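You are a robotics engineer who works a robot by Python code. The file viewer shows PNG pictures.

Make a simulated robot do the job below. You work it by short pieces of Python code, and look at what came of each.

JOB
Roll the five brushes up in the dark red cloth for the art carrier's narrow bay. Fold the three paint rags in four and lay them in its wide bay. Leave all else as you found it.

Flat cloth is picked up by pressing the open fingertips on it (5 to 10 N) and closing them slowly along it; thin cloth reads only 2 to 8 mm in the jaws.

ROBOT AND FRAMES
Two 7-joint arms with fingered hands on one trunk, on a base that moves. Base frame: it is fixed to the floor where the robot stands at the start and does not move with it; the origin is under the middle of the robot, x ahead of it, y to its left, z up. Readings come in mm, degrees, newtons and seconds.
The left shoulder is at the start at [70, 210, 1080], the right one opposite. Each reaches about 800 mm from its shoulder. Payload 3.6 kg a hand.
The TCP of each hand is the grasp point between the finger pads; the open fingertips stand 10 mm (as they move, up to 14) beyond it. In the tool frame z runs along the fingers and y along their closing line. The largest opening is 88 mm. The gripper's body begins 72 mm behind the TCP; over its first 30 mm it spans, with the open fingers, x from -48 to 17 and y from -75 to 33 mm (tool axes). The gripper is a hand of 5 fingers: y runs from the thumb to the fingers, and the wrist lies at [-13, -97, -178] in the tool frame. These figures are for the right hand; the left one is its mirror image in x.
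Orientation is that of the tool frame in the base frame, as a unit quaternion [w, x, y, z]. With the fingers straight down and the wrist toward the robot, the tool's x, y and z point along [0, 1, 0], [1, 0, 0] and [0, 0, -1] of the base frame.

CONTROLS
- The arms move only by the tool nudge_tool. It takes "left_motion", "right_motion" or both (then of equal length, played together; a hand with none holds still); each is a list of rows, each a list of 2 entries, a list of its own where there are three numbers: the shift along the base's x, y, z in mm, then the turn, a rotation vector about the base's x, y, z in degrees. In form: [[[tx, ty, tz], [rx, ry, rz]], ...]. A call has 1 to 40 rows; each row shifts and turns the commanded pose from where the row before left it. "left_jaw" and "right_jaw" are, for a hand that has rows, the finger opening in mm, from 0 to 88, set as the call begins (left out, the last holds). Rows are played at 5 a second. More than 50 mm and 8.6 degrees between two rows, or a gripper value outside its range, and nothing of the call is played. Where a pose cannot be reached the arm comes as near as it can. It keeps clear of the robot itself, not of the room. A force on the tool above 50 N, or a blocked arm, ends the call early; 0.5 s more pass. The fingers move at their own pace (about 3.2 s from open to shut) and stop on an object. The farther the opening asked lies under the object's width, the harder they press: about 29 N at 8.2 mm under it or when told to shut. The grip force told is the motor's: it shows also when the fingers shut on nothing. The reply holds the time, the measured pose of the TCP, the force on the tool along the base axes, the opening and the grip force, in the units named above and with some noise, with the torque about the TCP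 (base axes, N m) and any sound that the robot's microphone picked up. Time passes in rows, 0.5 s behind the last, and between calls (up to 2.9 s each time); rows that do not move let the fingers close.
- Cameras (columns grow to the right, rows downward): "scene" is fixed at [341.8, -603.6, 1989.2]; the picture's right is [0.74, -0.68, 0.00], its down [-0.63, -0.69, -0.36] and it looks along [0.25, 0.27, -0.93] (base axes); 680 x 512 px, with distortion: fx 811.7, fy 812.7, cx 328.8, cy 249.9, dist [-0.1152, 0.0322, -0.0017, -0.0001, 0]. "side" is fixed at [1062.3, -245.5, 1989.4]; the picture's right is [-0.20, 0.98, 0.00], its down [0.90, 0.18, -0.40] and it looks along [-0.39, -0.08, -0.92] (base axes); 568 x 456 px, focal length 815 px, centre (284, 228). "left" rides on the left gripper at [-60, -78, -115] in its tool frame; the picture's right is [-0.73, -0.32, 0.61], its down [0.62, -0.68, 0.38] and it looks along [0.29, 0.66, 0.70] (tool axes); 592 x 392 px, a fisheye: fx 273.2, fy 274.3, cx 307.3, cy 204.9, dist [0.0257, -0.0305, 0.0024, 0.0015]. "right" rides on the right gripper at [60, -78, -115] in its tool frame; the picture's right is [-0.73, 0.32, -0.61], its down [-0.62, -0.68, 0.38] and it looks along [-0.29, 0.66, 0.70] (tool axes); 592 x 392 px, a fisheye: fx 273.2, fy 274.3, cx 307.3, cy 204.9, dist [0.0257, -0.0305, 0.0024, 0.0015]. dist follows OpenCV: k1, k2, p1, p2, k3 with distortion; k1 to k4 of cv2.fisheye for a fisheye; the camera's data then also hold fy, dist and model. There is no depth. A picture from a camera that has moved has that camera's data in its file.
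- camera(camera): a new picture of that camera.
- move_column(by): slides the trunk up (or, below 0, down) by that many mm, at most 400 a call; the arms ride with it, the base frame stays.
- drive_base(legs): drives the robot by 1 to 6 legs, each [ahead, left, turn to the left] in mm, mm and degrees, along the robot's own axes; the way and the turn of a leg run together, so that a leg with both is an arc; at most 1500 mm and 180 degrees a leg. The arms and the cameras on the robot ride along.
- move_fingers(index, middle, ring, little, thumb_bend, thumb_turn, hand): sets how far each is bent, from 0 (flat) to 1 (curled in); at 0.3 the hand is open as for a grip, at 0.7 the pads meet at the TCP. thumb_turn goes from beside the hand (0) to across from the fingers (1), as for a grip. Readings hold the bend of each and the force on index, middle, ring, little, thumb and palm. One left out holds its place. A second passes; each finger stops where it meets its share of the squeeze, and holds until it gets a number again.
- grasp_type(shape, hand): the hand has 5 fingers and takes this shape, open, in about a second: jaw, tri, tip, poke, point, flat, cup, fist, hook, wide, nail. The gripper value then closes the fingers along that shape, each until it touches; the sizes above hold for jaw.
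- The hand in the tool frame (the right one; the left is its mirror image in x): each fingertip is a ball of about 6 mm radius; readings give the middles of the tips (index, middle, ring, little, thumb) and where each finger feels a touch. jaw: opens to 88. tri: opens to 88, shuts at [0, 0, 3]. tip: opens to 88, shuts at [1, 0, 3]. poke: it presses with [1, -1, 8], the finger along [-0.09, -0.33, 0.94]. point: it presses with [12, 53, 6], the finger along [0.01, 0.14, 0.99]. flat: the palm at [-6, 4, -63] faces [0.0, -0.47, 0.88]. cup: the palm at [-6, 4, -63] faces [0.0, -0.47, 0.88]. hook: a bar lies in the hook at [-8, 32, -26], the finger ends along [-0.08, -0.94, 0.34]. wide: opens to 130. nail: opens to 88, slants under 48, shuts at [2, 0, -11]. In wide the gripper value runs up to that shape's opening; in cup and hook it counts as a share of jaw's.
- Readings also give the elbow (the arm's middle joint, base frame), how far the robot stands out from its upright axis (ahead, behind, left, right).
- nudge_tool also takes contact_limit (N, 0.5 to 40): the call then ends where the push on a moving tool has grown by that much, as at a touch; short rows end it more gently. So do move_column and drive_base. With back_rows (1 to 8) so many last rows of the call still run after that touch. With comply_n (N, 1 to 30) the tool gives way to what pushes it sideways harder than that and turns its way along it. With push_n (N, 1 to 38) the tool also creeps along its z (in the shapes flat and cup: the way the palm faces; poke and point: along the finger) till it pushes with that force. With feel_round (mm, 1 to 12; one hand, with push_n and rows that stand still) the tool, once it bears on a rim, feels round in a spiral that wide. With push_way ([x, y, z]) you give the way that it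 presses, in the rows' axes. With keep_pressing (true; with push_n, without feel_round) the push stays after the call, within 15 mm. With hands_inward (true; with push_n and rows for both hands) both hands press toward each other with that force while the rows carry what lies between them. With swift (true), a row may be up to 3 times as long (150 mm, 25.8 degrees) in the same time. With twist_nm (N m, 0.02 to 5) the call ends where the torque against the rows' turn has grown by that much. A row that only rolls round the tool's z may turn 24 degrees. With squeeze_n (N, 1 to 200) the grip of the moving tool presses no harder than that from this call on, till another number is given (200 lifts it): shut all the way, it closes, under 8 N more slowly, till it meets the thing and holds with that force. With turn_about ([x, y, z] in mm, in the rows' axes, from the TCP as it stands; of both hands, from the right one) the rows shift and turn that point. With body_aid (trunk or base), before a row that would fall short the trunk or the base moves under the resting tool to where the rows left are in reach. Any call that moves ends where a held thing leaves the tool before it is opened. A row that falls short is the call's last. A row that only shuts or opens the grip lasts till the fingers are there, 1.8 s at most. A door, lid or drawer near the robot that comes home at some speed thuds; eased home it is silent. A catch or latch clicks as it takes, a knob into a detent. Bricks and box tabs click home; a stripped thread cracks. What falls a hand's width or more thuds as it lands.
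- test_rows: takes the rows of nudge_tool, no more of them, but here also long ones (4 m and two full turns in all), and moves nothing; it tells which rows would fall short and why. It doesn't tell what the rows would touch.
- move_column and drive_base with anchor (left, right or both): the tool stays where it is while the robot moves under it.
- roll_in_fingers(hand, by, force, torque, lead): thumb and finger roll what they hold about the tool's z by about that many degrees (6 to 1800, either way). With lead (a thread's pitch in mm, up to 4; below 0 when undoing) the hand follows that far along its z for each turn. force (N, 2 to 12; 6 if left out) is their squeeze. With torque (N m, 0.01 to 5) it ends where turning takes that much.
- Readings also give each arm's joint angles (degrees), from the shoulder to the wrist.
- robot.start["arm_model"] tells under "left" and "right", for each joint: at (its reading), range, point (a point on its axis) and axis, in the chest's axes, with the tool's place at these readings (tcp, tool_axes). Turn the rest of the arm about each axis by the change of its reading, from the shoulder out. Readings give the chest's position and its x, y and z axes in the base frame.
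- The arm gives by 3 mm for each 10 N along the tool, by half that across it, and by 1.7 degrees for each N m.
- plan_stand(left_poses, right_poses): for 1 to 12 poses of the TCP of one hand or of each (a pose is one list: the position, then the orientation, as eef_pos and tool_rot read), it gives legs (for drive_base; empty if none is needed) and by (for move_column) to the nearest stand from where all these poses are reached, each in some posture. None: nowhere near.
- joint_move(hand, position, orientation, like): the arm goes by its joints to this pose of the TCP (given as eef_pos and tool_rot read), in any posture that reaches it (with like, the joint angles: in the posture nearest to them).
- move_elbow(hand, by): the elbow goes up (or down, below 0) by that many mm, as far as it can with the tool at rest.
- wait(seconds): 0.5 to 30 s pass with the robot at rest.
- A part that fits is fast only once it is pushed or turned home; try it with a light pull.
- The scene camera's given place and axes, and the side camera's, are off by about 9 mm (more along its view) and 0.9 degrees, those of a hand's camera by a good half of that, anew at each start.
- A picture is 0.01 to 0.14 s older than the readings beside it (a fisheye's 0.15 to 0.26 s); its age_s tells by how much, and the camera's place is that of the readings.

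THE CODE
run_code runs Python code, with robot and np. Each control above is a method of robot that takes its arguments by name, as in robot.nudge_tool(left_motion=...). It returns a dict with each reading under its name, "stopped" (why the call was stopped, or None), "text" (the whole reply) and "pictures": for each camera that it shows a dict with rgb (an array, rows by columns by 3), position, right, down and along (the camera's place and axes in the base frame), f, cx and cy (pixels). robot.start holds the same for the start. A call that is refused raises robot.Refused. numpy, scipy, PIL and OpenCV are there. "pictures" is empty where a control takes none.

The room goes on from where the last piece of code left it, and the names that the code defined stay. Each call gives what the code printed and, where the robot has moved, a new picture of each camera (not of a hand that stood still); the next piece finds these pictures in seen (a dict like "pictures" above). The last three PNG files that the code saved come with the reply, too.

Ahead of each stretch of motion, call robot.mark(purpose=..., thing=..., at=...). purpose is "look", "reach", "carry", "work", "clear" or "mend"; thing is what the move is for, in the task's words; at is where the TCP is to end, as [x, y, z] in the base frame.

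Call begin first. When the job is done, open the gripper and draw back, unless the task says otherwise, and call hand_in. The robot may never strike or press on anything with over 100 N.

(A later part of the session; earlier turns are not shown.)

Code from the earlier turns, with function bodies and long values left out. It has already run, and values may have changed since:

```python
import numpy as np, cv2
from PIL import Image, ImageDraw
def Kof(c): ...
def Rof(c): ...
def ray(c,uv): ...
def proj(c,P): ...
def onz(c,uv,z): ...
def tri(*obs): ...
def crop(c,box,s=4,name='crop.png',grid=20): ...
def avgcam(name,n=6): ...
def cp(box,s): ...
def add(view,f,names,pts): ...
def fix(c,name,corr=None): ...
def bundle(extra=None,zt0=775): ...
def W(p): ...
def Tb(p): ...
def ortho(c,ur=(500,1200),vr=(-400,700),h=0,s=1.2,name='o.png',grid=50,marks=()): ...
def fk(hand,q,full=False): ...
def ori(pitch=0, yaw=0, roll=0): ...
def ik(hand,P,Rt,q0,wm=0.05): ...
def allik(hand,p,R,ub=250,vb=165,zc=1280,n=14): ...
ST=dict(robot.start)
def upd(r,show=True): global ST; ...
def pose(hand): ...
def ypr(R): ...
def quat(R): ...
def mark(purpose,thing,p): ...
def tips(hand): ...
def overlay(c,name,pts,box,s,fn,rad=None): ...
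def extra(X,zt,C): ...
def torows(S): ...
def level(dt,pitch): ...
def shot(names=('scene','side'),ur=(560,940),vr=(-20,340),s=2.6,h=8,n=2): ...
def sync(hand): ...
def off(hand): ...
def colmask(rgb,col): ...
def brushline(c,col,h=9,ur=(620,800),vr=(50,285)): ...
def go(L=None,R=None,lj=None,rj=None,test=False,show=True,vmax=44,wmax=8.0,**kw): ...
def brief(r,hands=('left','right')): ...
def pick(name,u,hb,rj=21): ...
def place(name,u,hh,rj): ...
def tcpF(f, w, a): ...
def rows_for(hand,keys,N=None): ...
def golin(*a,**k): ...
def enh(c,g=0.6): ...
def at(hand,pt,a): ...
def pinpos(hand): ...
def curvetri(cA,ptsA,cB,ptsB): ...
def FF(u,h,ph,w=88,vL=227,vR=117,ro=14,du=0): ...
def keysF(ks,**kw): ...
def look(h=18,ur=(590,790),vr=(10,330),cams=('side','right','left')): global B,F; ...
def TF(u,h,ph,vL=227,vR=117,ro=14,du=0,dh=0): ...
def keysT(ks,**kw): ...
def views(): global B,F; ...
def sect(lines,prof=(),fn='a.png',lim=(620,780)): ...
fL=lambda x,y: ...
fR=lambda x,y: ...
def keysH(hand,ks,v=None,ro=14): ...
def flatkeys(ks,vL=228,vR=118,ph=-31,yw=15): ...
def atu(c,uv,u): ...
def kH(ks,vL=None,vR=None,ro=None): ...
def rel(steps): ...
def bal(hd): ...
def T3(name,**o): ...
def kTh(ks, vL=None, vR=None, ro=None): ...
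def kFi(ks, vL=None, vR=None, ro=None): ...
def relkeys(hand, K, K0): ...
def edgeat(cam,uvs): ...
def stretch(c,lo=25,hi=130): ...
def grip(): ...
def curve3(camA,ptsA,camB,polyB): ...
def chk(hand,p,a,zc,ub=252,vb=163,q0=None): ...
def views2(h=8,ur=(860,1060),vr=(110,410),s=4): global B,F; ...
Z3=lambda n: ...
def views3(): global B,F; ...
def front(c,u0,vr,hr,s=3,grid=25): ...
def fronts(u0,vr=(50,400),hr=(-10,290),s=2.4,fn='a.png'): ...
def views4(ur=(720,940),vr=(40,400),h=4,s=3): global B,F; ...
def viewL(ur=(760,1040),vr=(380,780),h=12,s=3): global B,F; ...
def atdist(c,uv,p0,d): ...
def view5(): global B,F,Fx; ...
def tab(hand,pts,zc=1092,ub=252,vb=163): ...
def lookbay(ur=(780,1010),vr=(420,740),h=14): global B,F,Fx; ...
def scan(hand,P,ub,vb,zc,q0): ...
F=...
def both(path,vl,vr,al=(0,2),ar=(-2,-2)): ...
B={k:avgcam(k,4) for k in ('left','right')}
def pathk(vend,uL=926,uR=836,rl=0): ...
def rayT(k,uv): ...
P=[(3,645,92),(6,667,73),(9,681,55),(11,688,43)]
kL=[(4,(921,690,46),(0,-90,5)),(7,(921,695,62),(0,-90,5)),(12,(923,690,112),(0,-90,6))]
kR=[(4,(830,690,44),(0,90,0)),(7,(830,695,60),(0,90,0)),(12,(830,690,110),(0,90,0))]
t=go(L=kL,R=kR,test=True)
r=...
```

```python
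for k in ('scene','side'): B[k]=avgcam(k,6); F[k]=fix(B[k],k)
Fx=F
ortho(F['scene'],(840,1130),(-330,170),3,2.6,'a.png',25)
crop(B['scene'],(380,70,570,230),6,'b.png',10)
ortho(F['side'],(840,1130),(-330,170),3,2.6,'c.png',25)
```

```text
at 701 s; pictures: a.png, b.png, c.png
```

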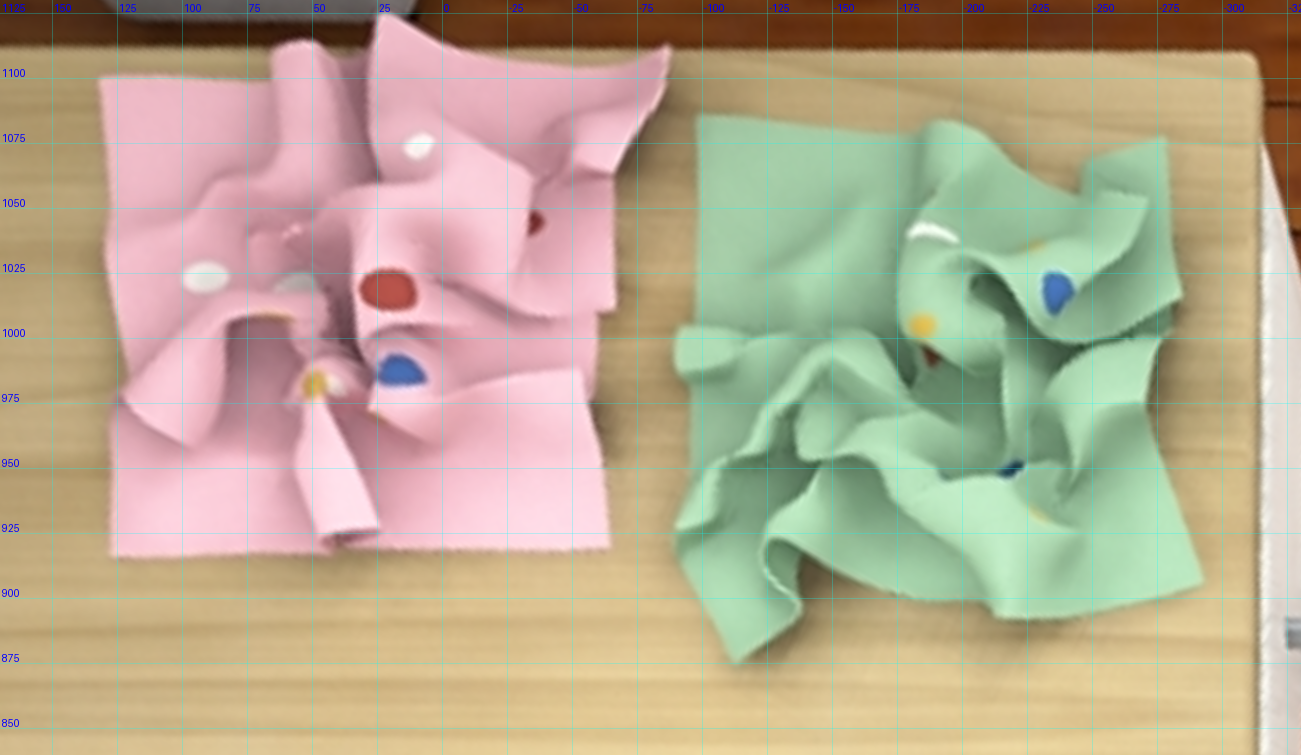

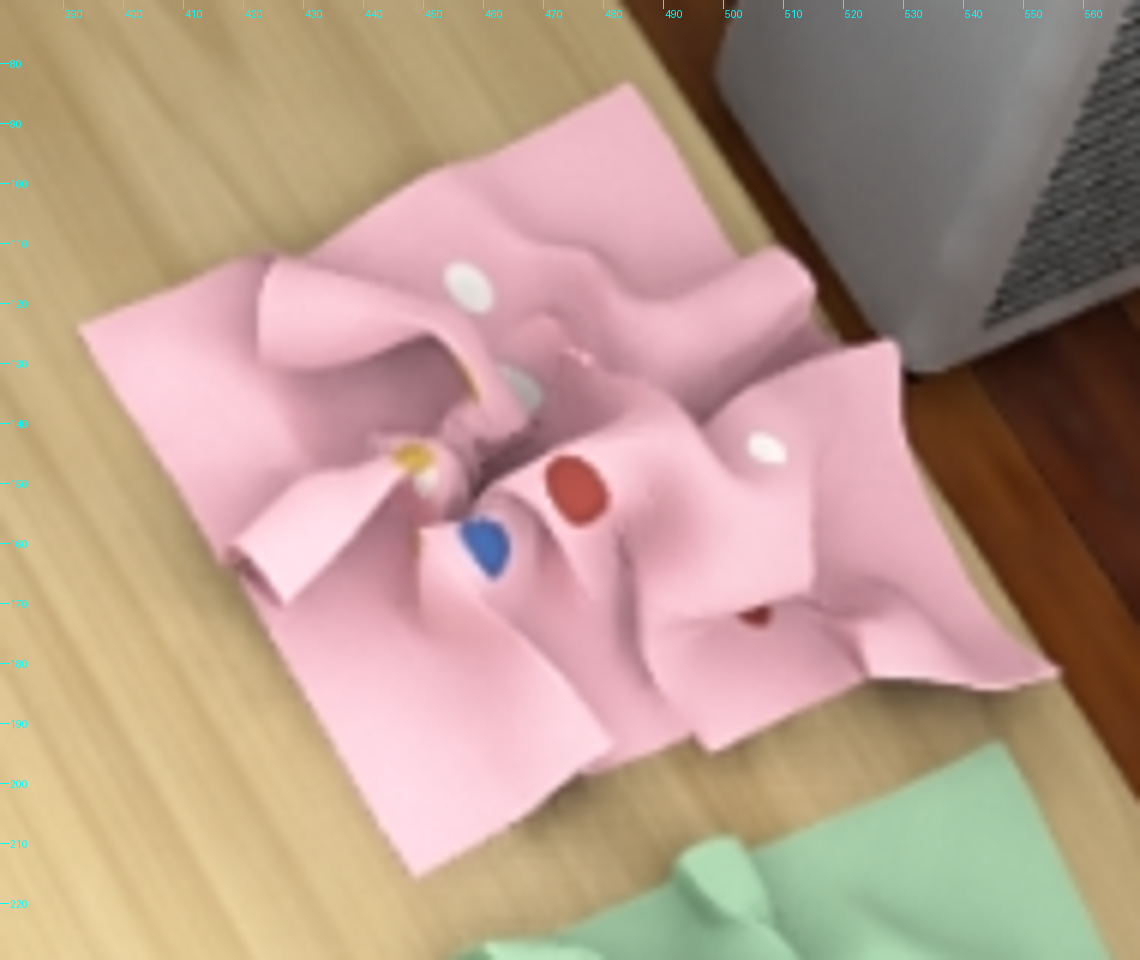

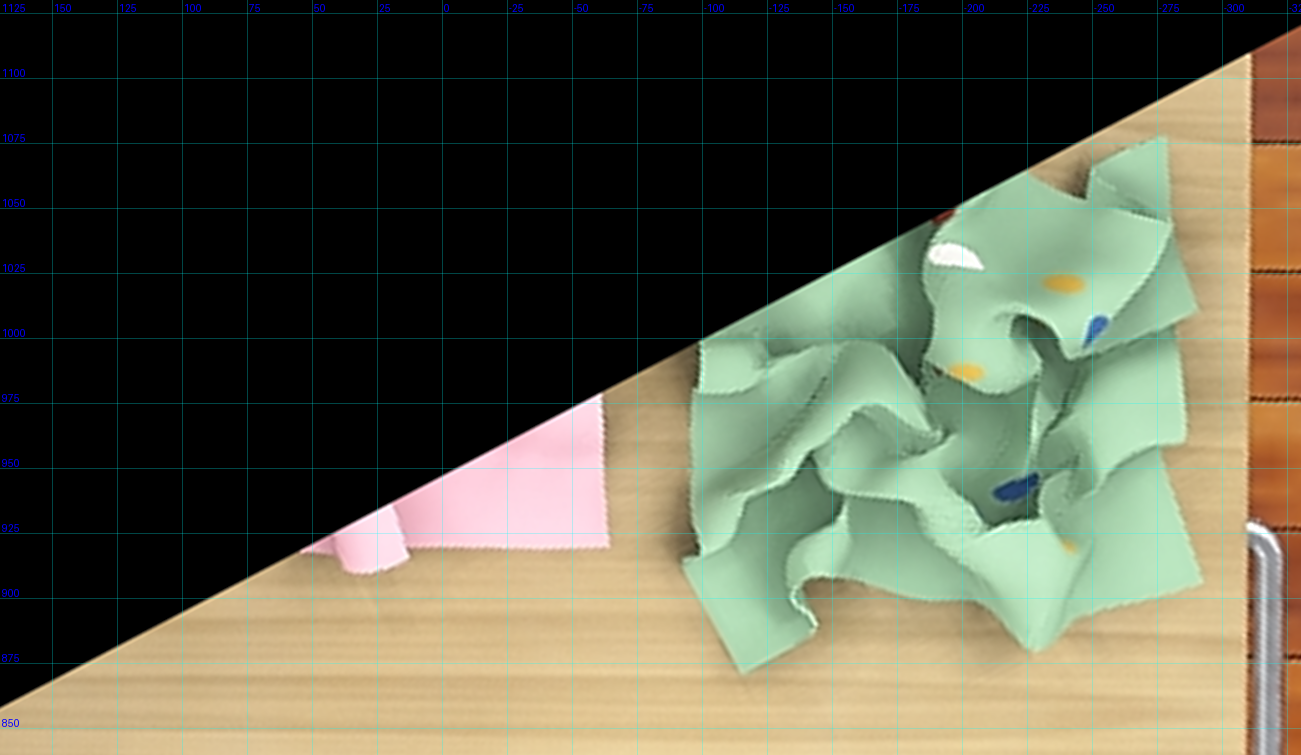

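```python
kL=[(4,(922,672,135),(0,-88,5)),(9,(915,635,155),(-5,-68,3)),(15,(905,585,155),(-15,-38,0)),(20,(900,556,140),(-25,-14,0))]
kR=[(4,(828,610,135),(0,86,0)),(9,(835,490,155),(-5,66,0)),(15,(870,405,155),(-15,36,0)),(20,(900,384,140),(-25,14,0))]
t=go(L=kL,R=kR,test=True)
for hd,k in (('left',kL),('right',kR)):
    q=np.array(ST[hd+'_joint angles'],float)
    for n,p,a in k:
        q,e,mg=chk(hd,p,a,1186,301,498,q); print(hd,p,a,np.round(q),round(e,1),round(mg,1))
print({k:[j['range'] for j in v['joints']] if 'joints' in v else v.keys() for k,v in robot.start['arm_model'].items()})
```

```text
20 every row is in reach
left fingertips at the last pose, as now bent (base frame): [[1038.0, 249.0, 942.0], [1046.0, 261.0, 942.0], [1053.0, 274.0, 945.0], [1057.0, 286.0, 954.0], [1009.0, 273.0, 924.0]]
right fingertips at the last pose, as now bent (base frame): [[993.0, 103.0, 942.0], [992.0, 89.0, 942.0], [990.0, 75.0, 945.0], [987.0, 62.0, 955.0], [955.0, 100.0, 925.0]]
left (922, 672, 135) (0, -88, 5) [  87.   33. -102.   56.  -49.   62.  100.] 0.0 19.4
left (915, 635, 155) (-5, -68, 3) [ 86.  39. -97.  74. -63.  46. 133.] 0.0 35.1
left (905, 585, 155) (-15, -38, 0) [ 106.   35. -130.   96.   45.  -14.   66.] 0.0 16.7
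left (900, 556, 140) (-25, -14, 0) [ 74.  36. -93. 105.  11. -56.  82.] 0.0 24.7
right (828, 610, 135) (0, 86, 0) [  88.    8. -102.   71.  -68.   45.  146.] 0.0 25.6
right (835, 490, 155) (-5, 66, 0) [  97.   32. -111.   95.  -80.   30.  172.] 0.0 0.0
right (870, 405, 155) (-15, 36, 0) [ 107.   40. -130.  106.   33.  -21.   76.] 0.0 17.5
right (900, 384, 140) (-25, 14, 0) [  85.   44. -108.  108.   10.  -48.   91.] 0.0 33.1
{'left': dict_keys(['at', 'range', 'point', 'axis', 'slides', 'tcp', 'tool_axes']), 'right': dict_keys(['at', 'range', 'point', 'axis', 'slides', 'tcp', 'tool_axes'])}
at 701 s; pictures: scene, side
```

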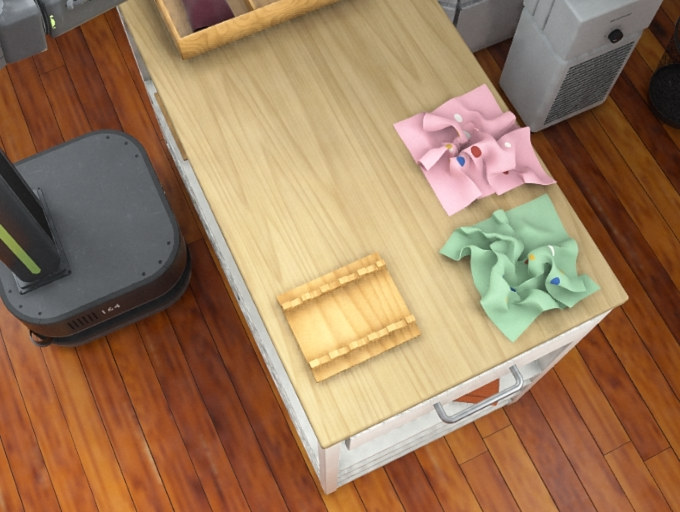

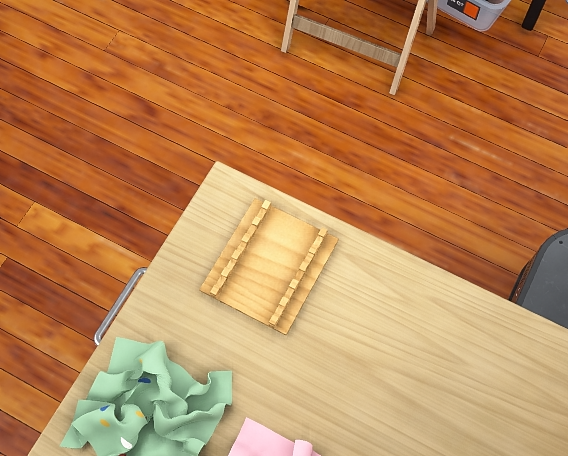

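```python
mark('reach','pink paint rag',(900,556,140))
r=go(L=kL,R=kR,lj=16,rj=16)
viewL((780,1010),(480,760),14,3)
```

```text
t 707.1 stopped None
 L p [899.4 556.4 139.5] pyr [-25.  -14.   -0.1] F [0.9 0.5 1.2] w 14.9 g 0.1 ff [0.1, 0.0, 0.0, 0.0, 0.0, 0.0] q [103, 26, -131, 106, 11, -51, 117] touch None
 R p [899.8 383.3 140.5] pyr [-25.   13.9   0.3] F [-1.6 -0.7  0. ] w 15.4 g 0.0 ff [0.1, 0.1, 0.1, 0.0, 0.0, 0.0] q [97, 40, -124, 108, 8, -47, 105] touch None
at 707 s; pictures: scene, right, left, side, c.png, b.png
```

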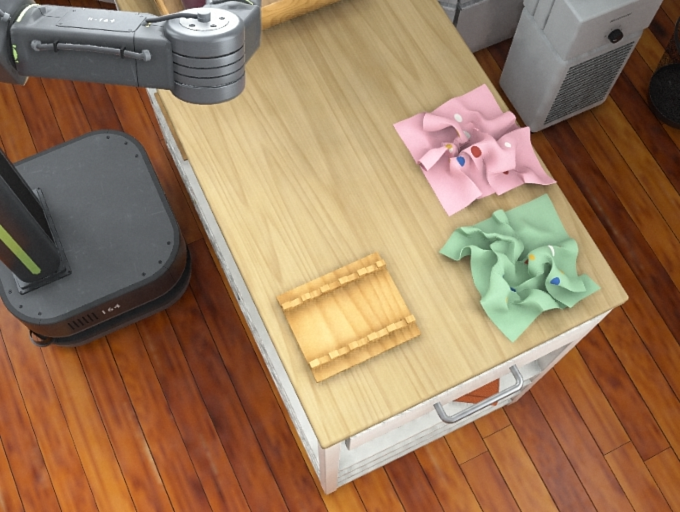

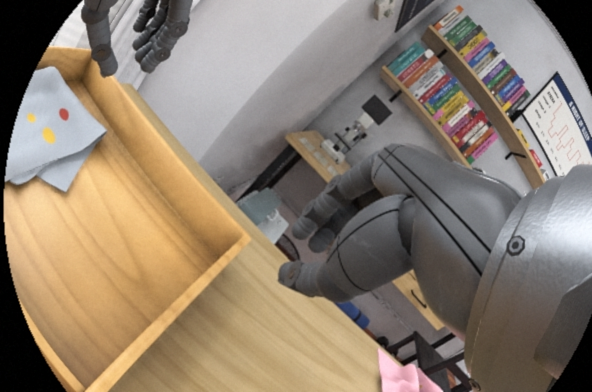

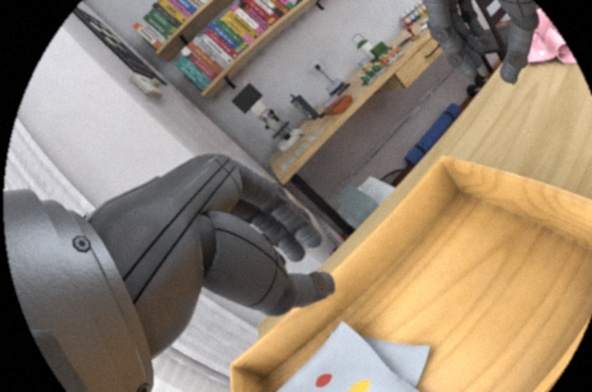

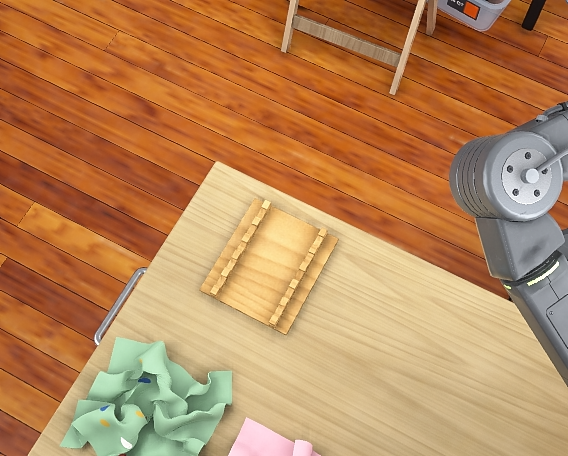

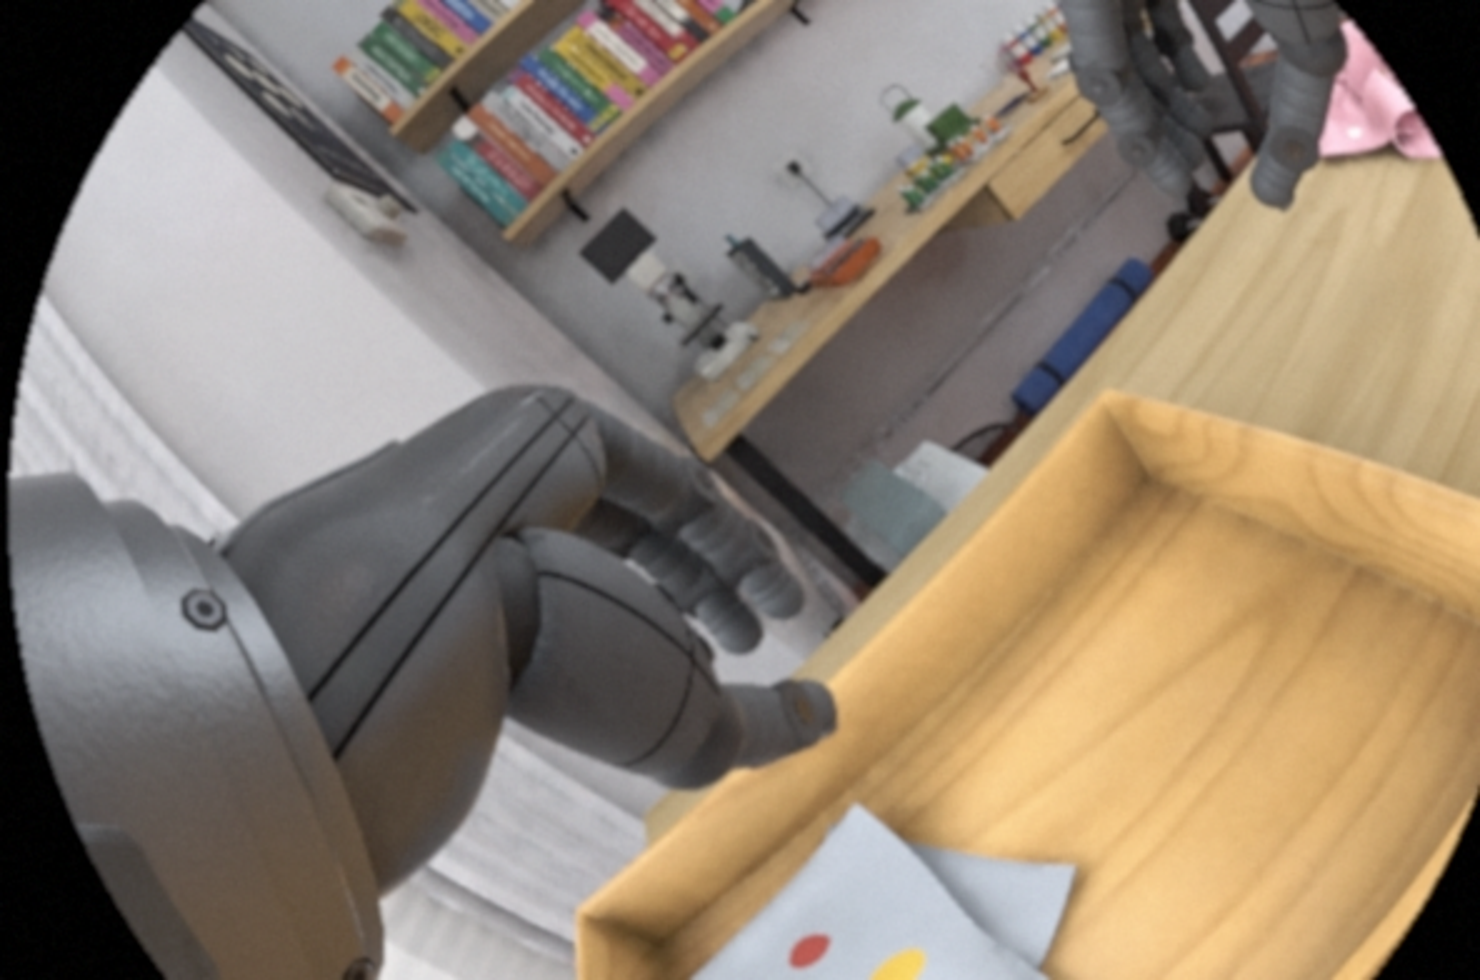

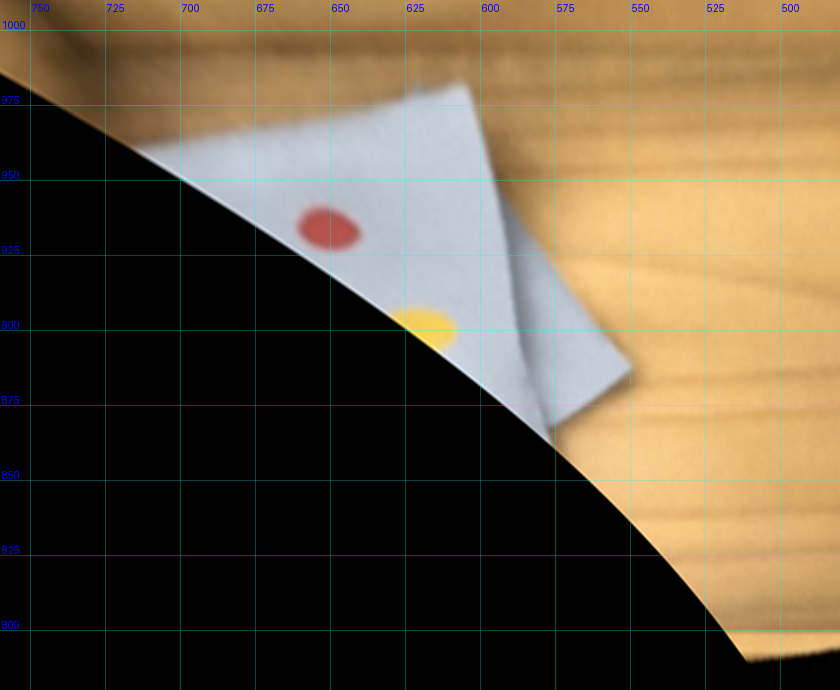

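```python
B['right']=avgcam('right',6); F['right']=fix(B['right'],'right'); Fx=F
ortho(F['right'],(780,1010),(480,760),14,3,'a.png',25)
crop(enh(B['right'],.9),(0,40,140,210),7,'b.png',10)
crop(enh(B['left'],.9),(270,300,450,392),6,'c.png',10)
```

```text
at 707 s; pictures: a.png, b.png, c.png
```

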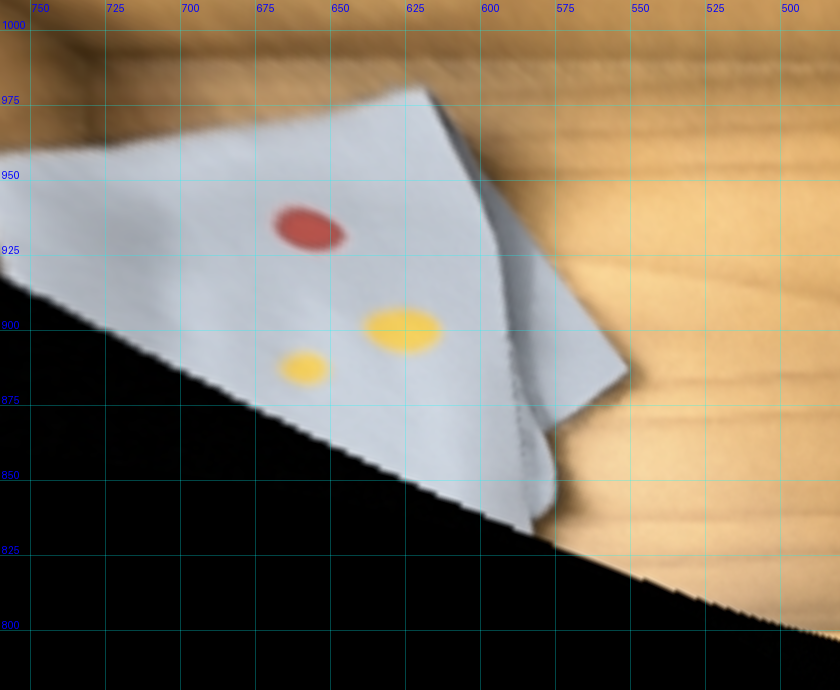

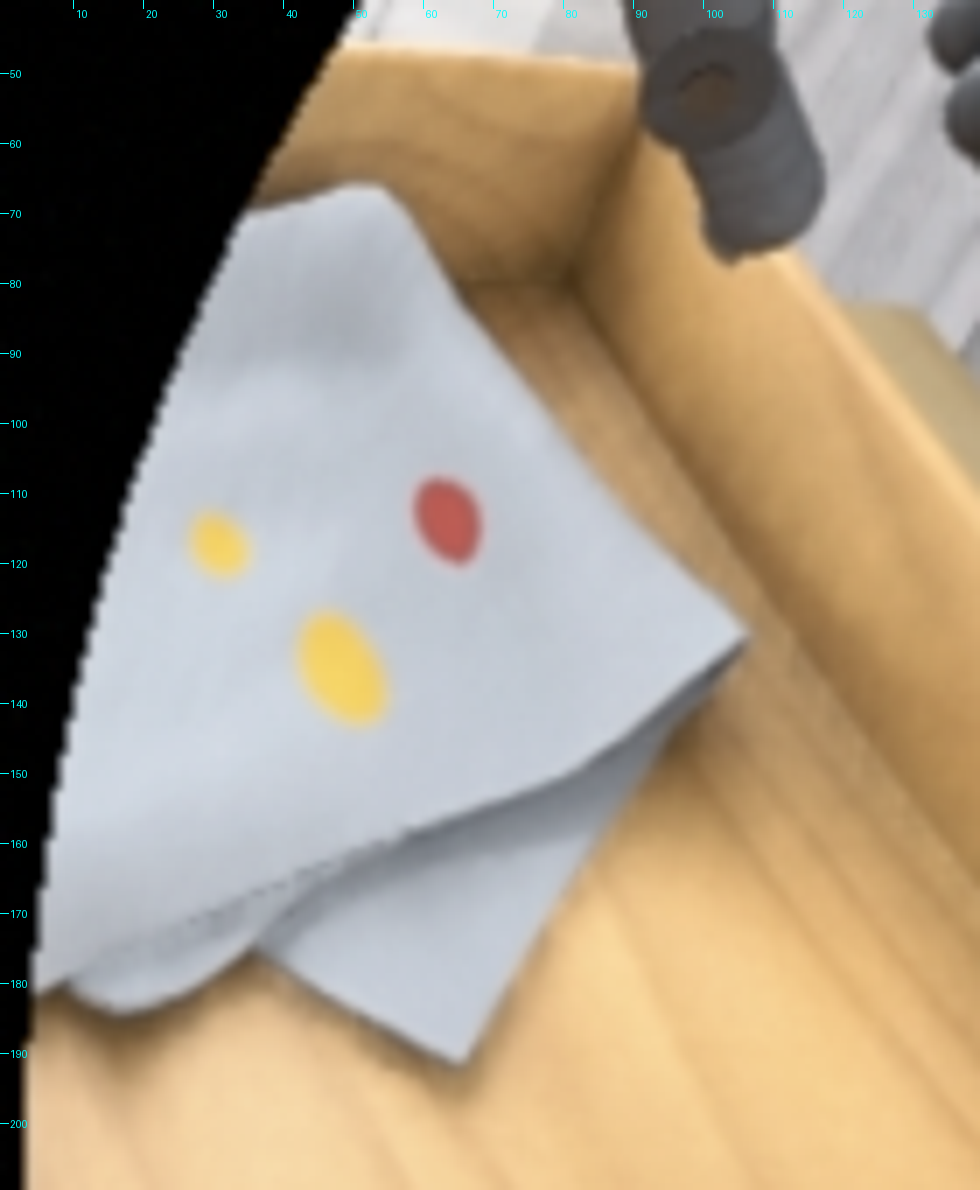

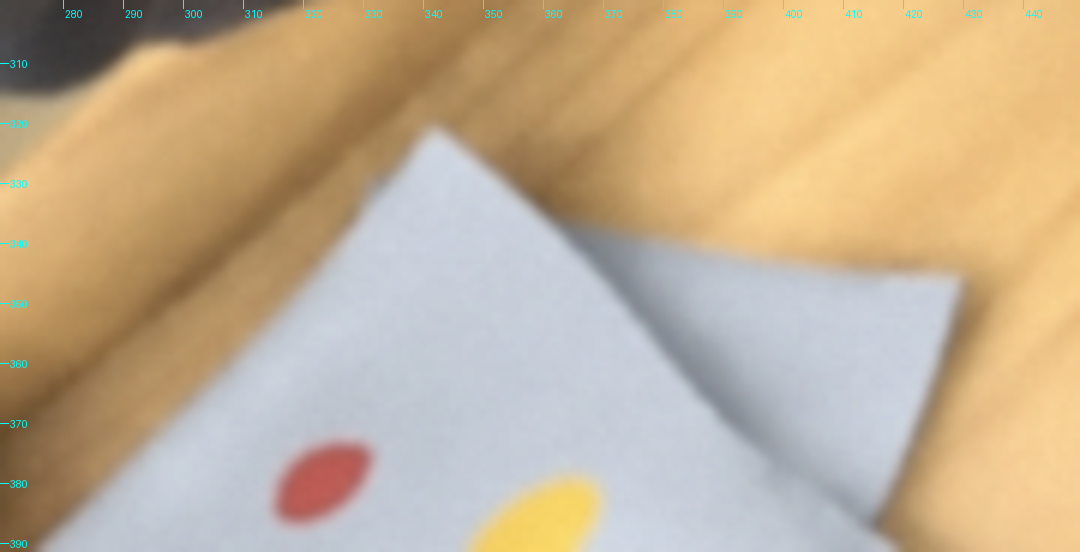

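```python
Fx=F
T3('stray corner',left=(429.5,345.5),right=(65,191.5))
T3('far crease corner',left=(341.5,320.5),right=(106,130))
T3('edge crossing',left=(415,387),right=(36,175))
print(ST['left_shape'],ST['left_bend'])
```

```text
stray corner [882.9 549.   18.7] [0.6, 0.6]
far crease corner [954.8 596.   38.2] [0.9, 0.9]
edge crossing [863.  576.8  17.9] [0.5, 0.5]
jaw [0.63, 0.63, 0.63, 0.63, 0.64, 1.0]
at 707 s; pictures: none, as the robot has not moved
```

```python
mark('mend','grey paint rag',(884,559,24))
r=robot.grasp_type(shape='poke',hand='left'); upd(r,False); sync('left')
print(tips('left').round(),pose('left')[0].round())
kL=[(4,(892,558,85),(-16,-12,3)),(8,(885,559,44),(-8,-10,6)),(10,(884.5,559,33),(-8,-10,6))]
t=go(L=kL,test=True)
if 'every row' in t['text']:
    r=go(L=kL)
print(tips('left').round(1))
lookbay((790,1000),(500,740),16)
crop(enh(B['right'],.9),(0,40,160,230),6,'b.png',10)
```

```text
[[906. 554. 138.]
 [884. 568. 170.]
 [882. 583. 175.]
 [882. 594. 179.]
 [886. 551. 169.]] [900. 557. 140.]
10 every row is in reach
left fingertips at the last pose, as now bent (base frame): [[1016.0, 267.0, 826.0], [1006.0, 278.0, 864.0], [1007.0, 291.0, 872.0], [1010.0, 301.0, 877.0], [1003.0, 261.0, 860.0]]
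t 711.4 stopped None
 L p [884.7 559.   33.5] pyr [ -8.  -10.1   6.1] F [ 0.2 -0.   0.7] w 0.0 g 0.1 ff [0.1, 0.0, 0.0, 0.0, 0.0, 0.0] q [87, 21, -122, 91, 29, -54, 95] touch None
[[885.7 557.4  31.2]
 [877.6 564.2  71.9]
 [874.8 577.2  80. ]
 [873.5 586.7  86.3]
 [876.5 552.4  67.3]]
at 711 s; pictures: scene, left, side, a.png, c.png, b.png
```

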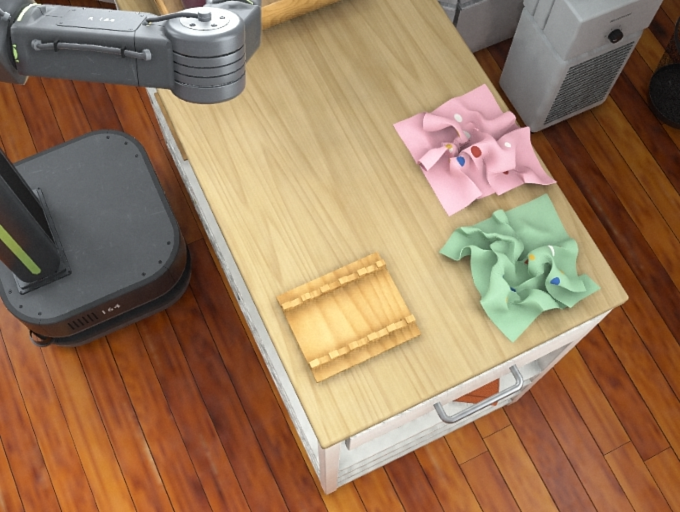

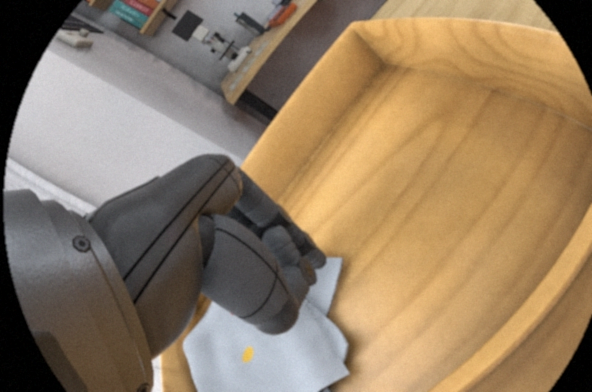

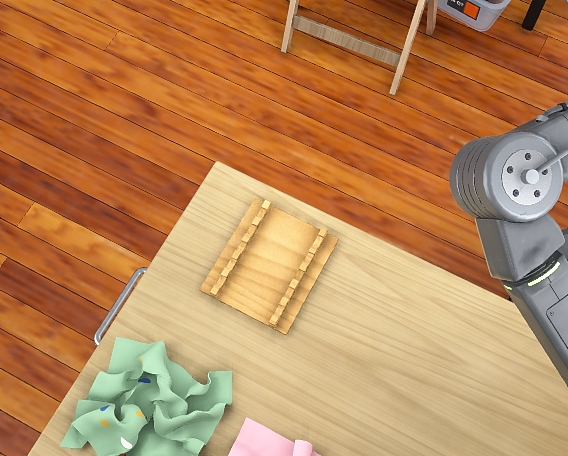

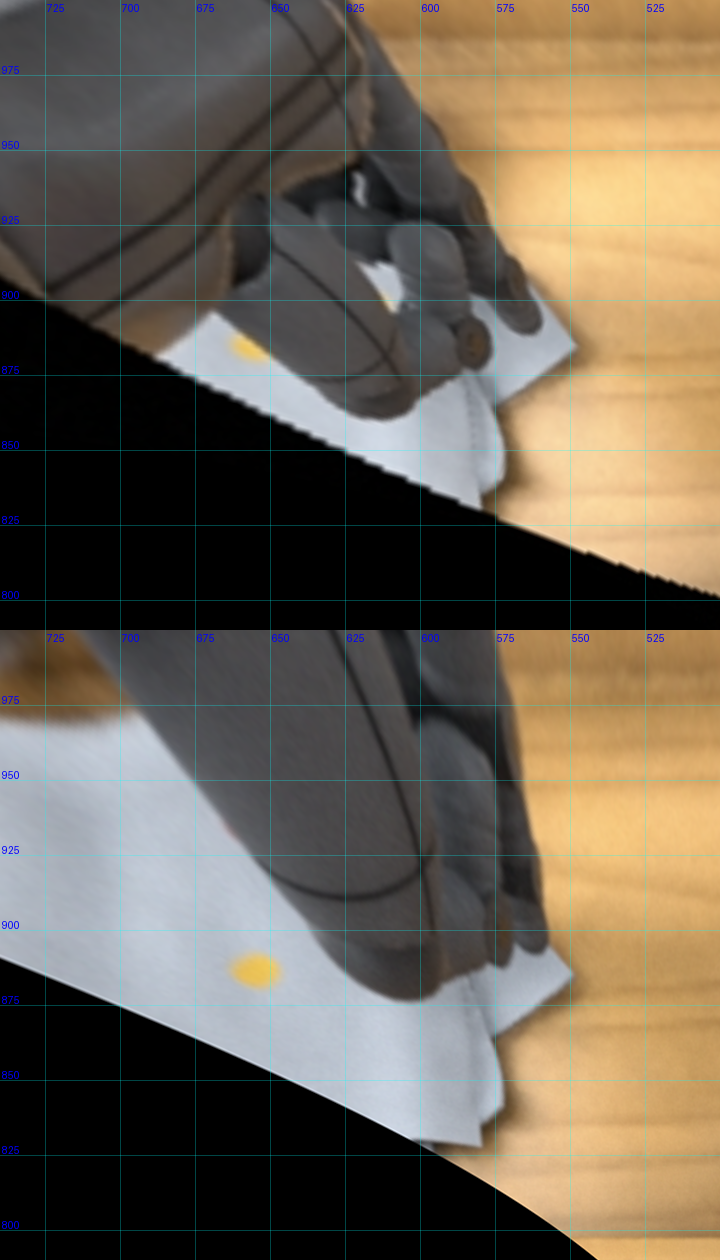

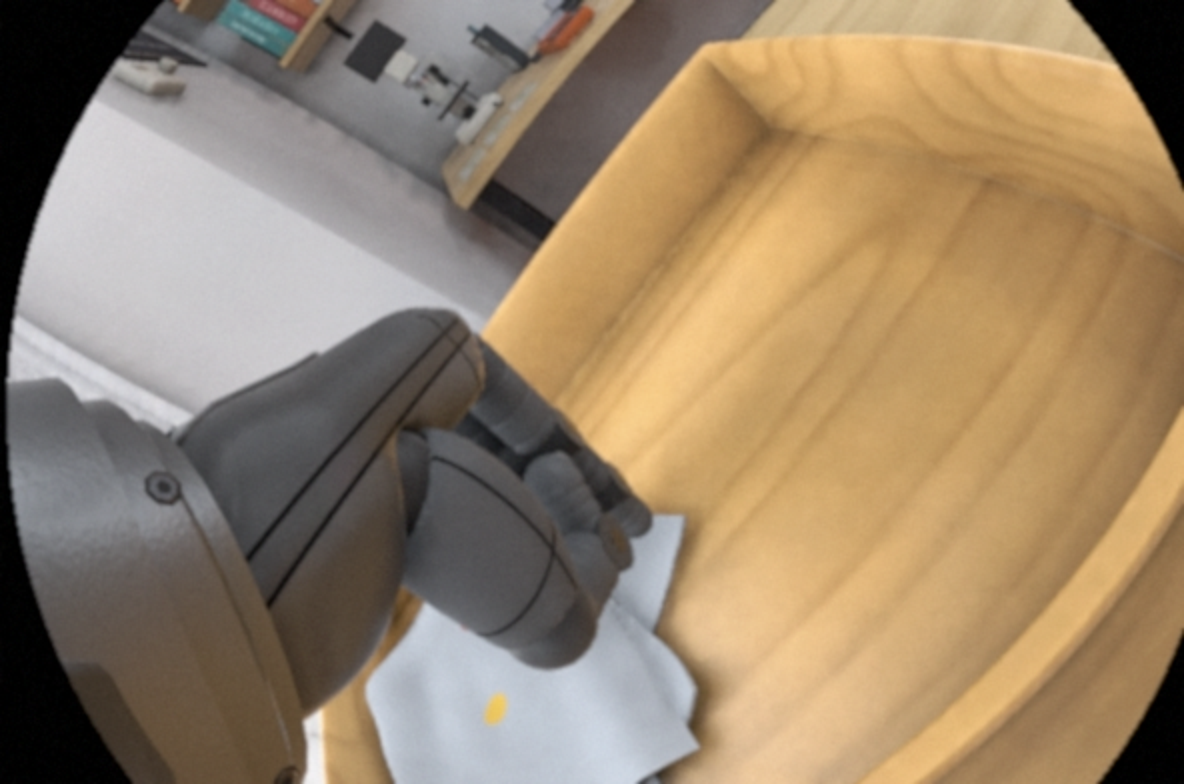

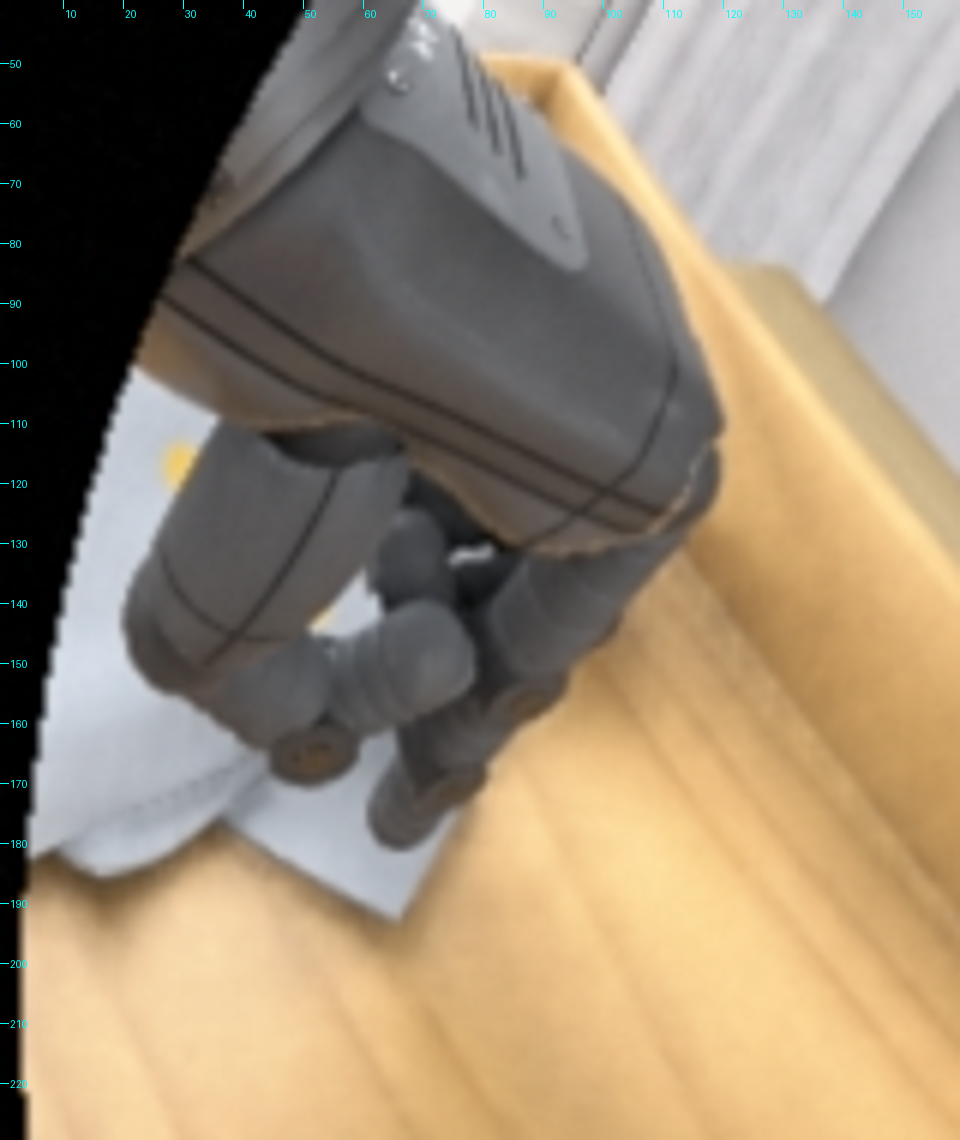

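```python
mark('mend','grey paint rag',(858,573,24))
rows=rel([(-1,0,-3),(-0.5,0,-2.5),(0,0,-1.5),(0,0,0),(0,0,0),(-2,2,0),(-4,3.5,0),(-5,3.5,0),(-5,3,0),(-5,2,0),(-4,1,0)])
r=robot.nudge_tool(left_motion=rows,push_n=3,push_way=[0,0,-1]); upd(r); sync('left')
print(tips('left').round(1))
lookbay((790,1000),(500,740),16)
crop(enh(B['right'],.9),(0,40,160,230),6,'b.png',10)
```

```text
t 714.0 stopped None
 L p [858.5 573.9  22.8] pyr [-8.  -9.9  6.1] F [1.4 0.5 0.5] w 0.0 g 0.1 ff [0.0, 0.0, 0.1, 0.0, 0.0, 0.1] q [85, 25, -123, 98, 24, -57, 98] touch None
 R p [899.5 383.9 140. ] pyr [-25.   13.9   0.3] F [-0.9 -0.9  0.1] w 15.4 g 0.0 ff [0.0, 0.1, 0.0, 0.0, 0.1, 0.0] q [97, 40, -123, 108, 8, -47, 105] touch None
[[859.5 572.3  20.5]
 [851.3 579.1  61.2]
 [848.5 592.   69.2]
 [847.2 601.5  75.6]
 [850.3 567.2  56.6]]
at 714 s; pictures: scene, left, side, a.png, c.png, b.png
```

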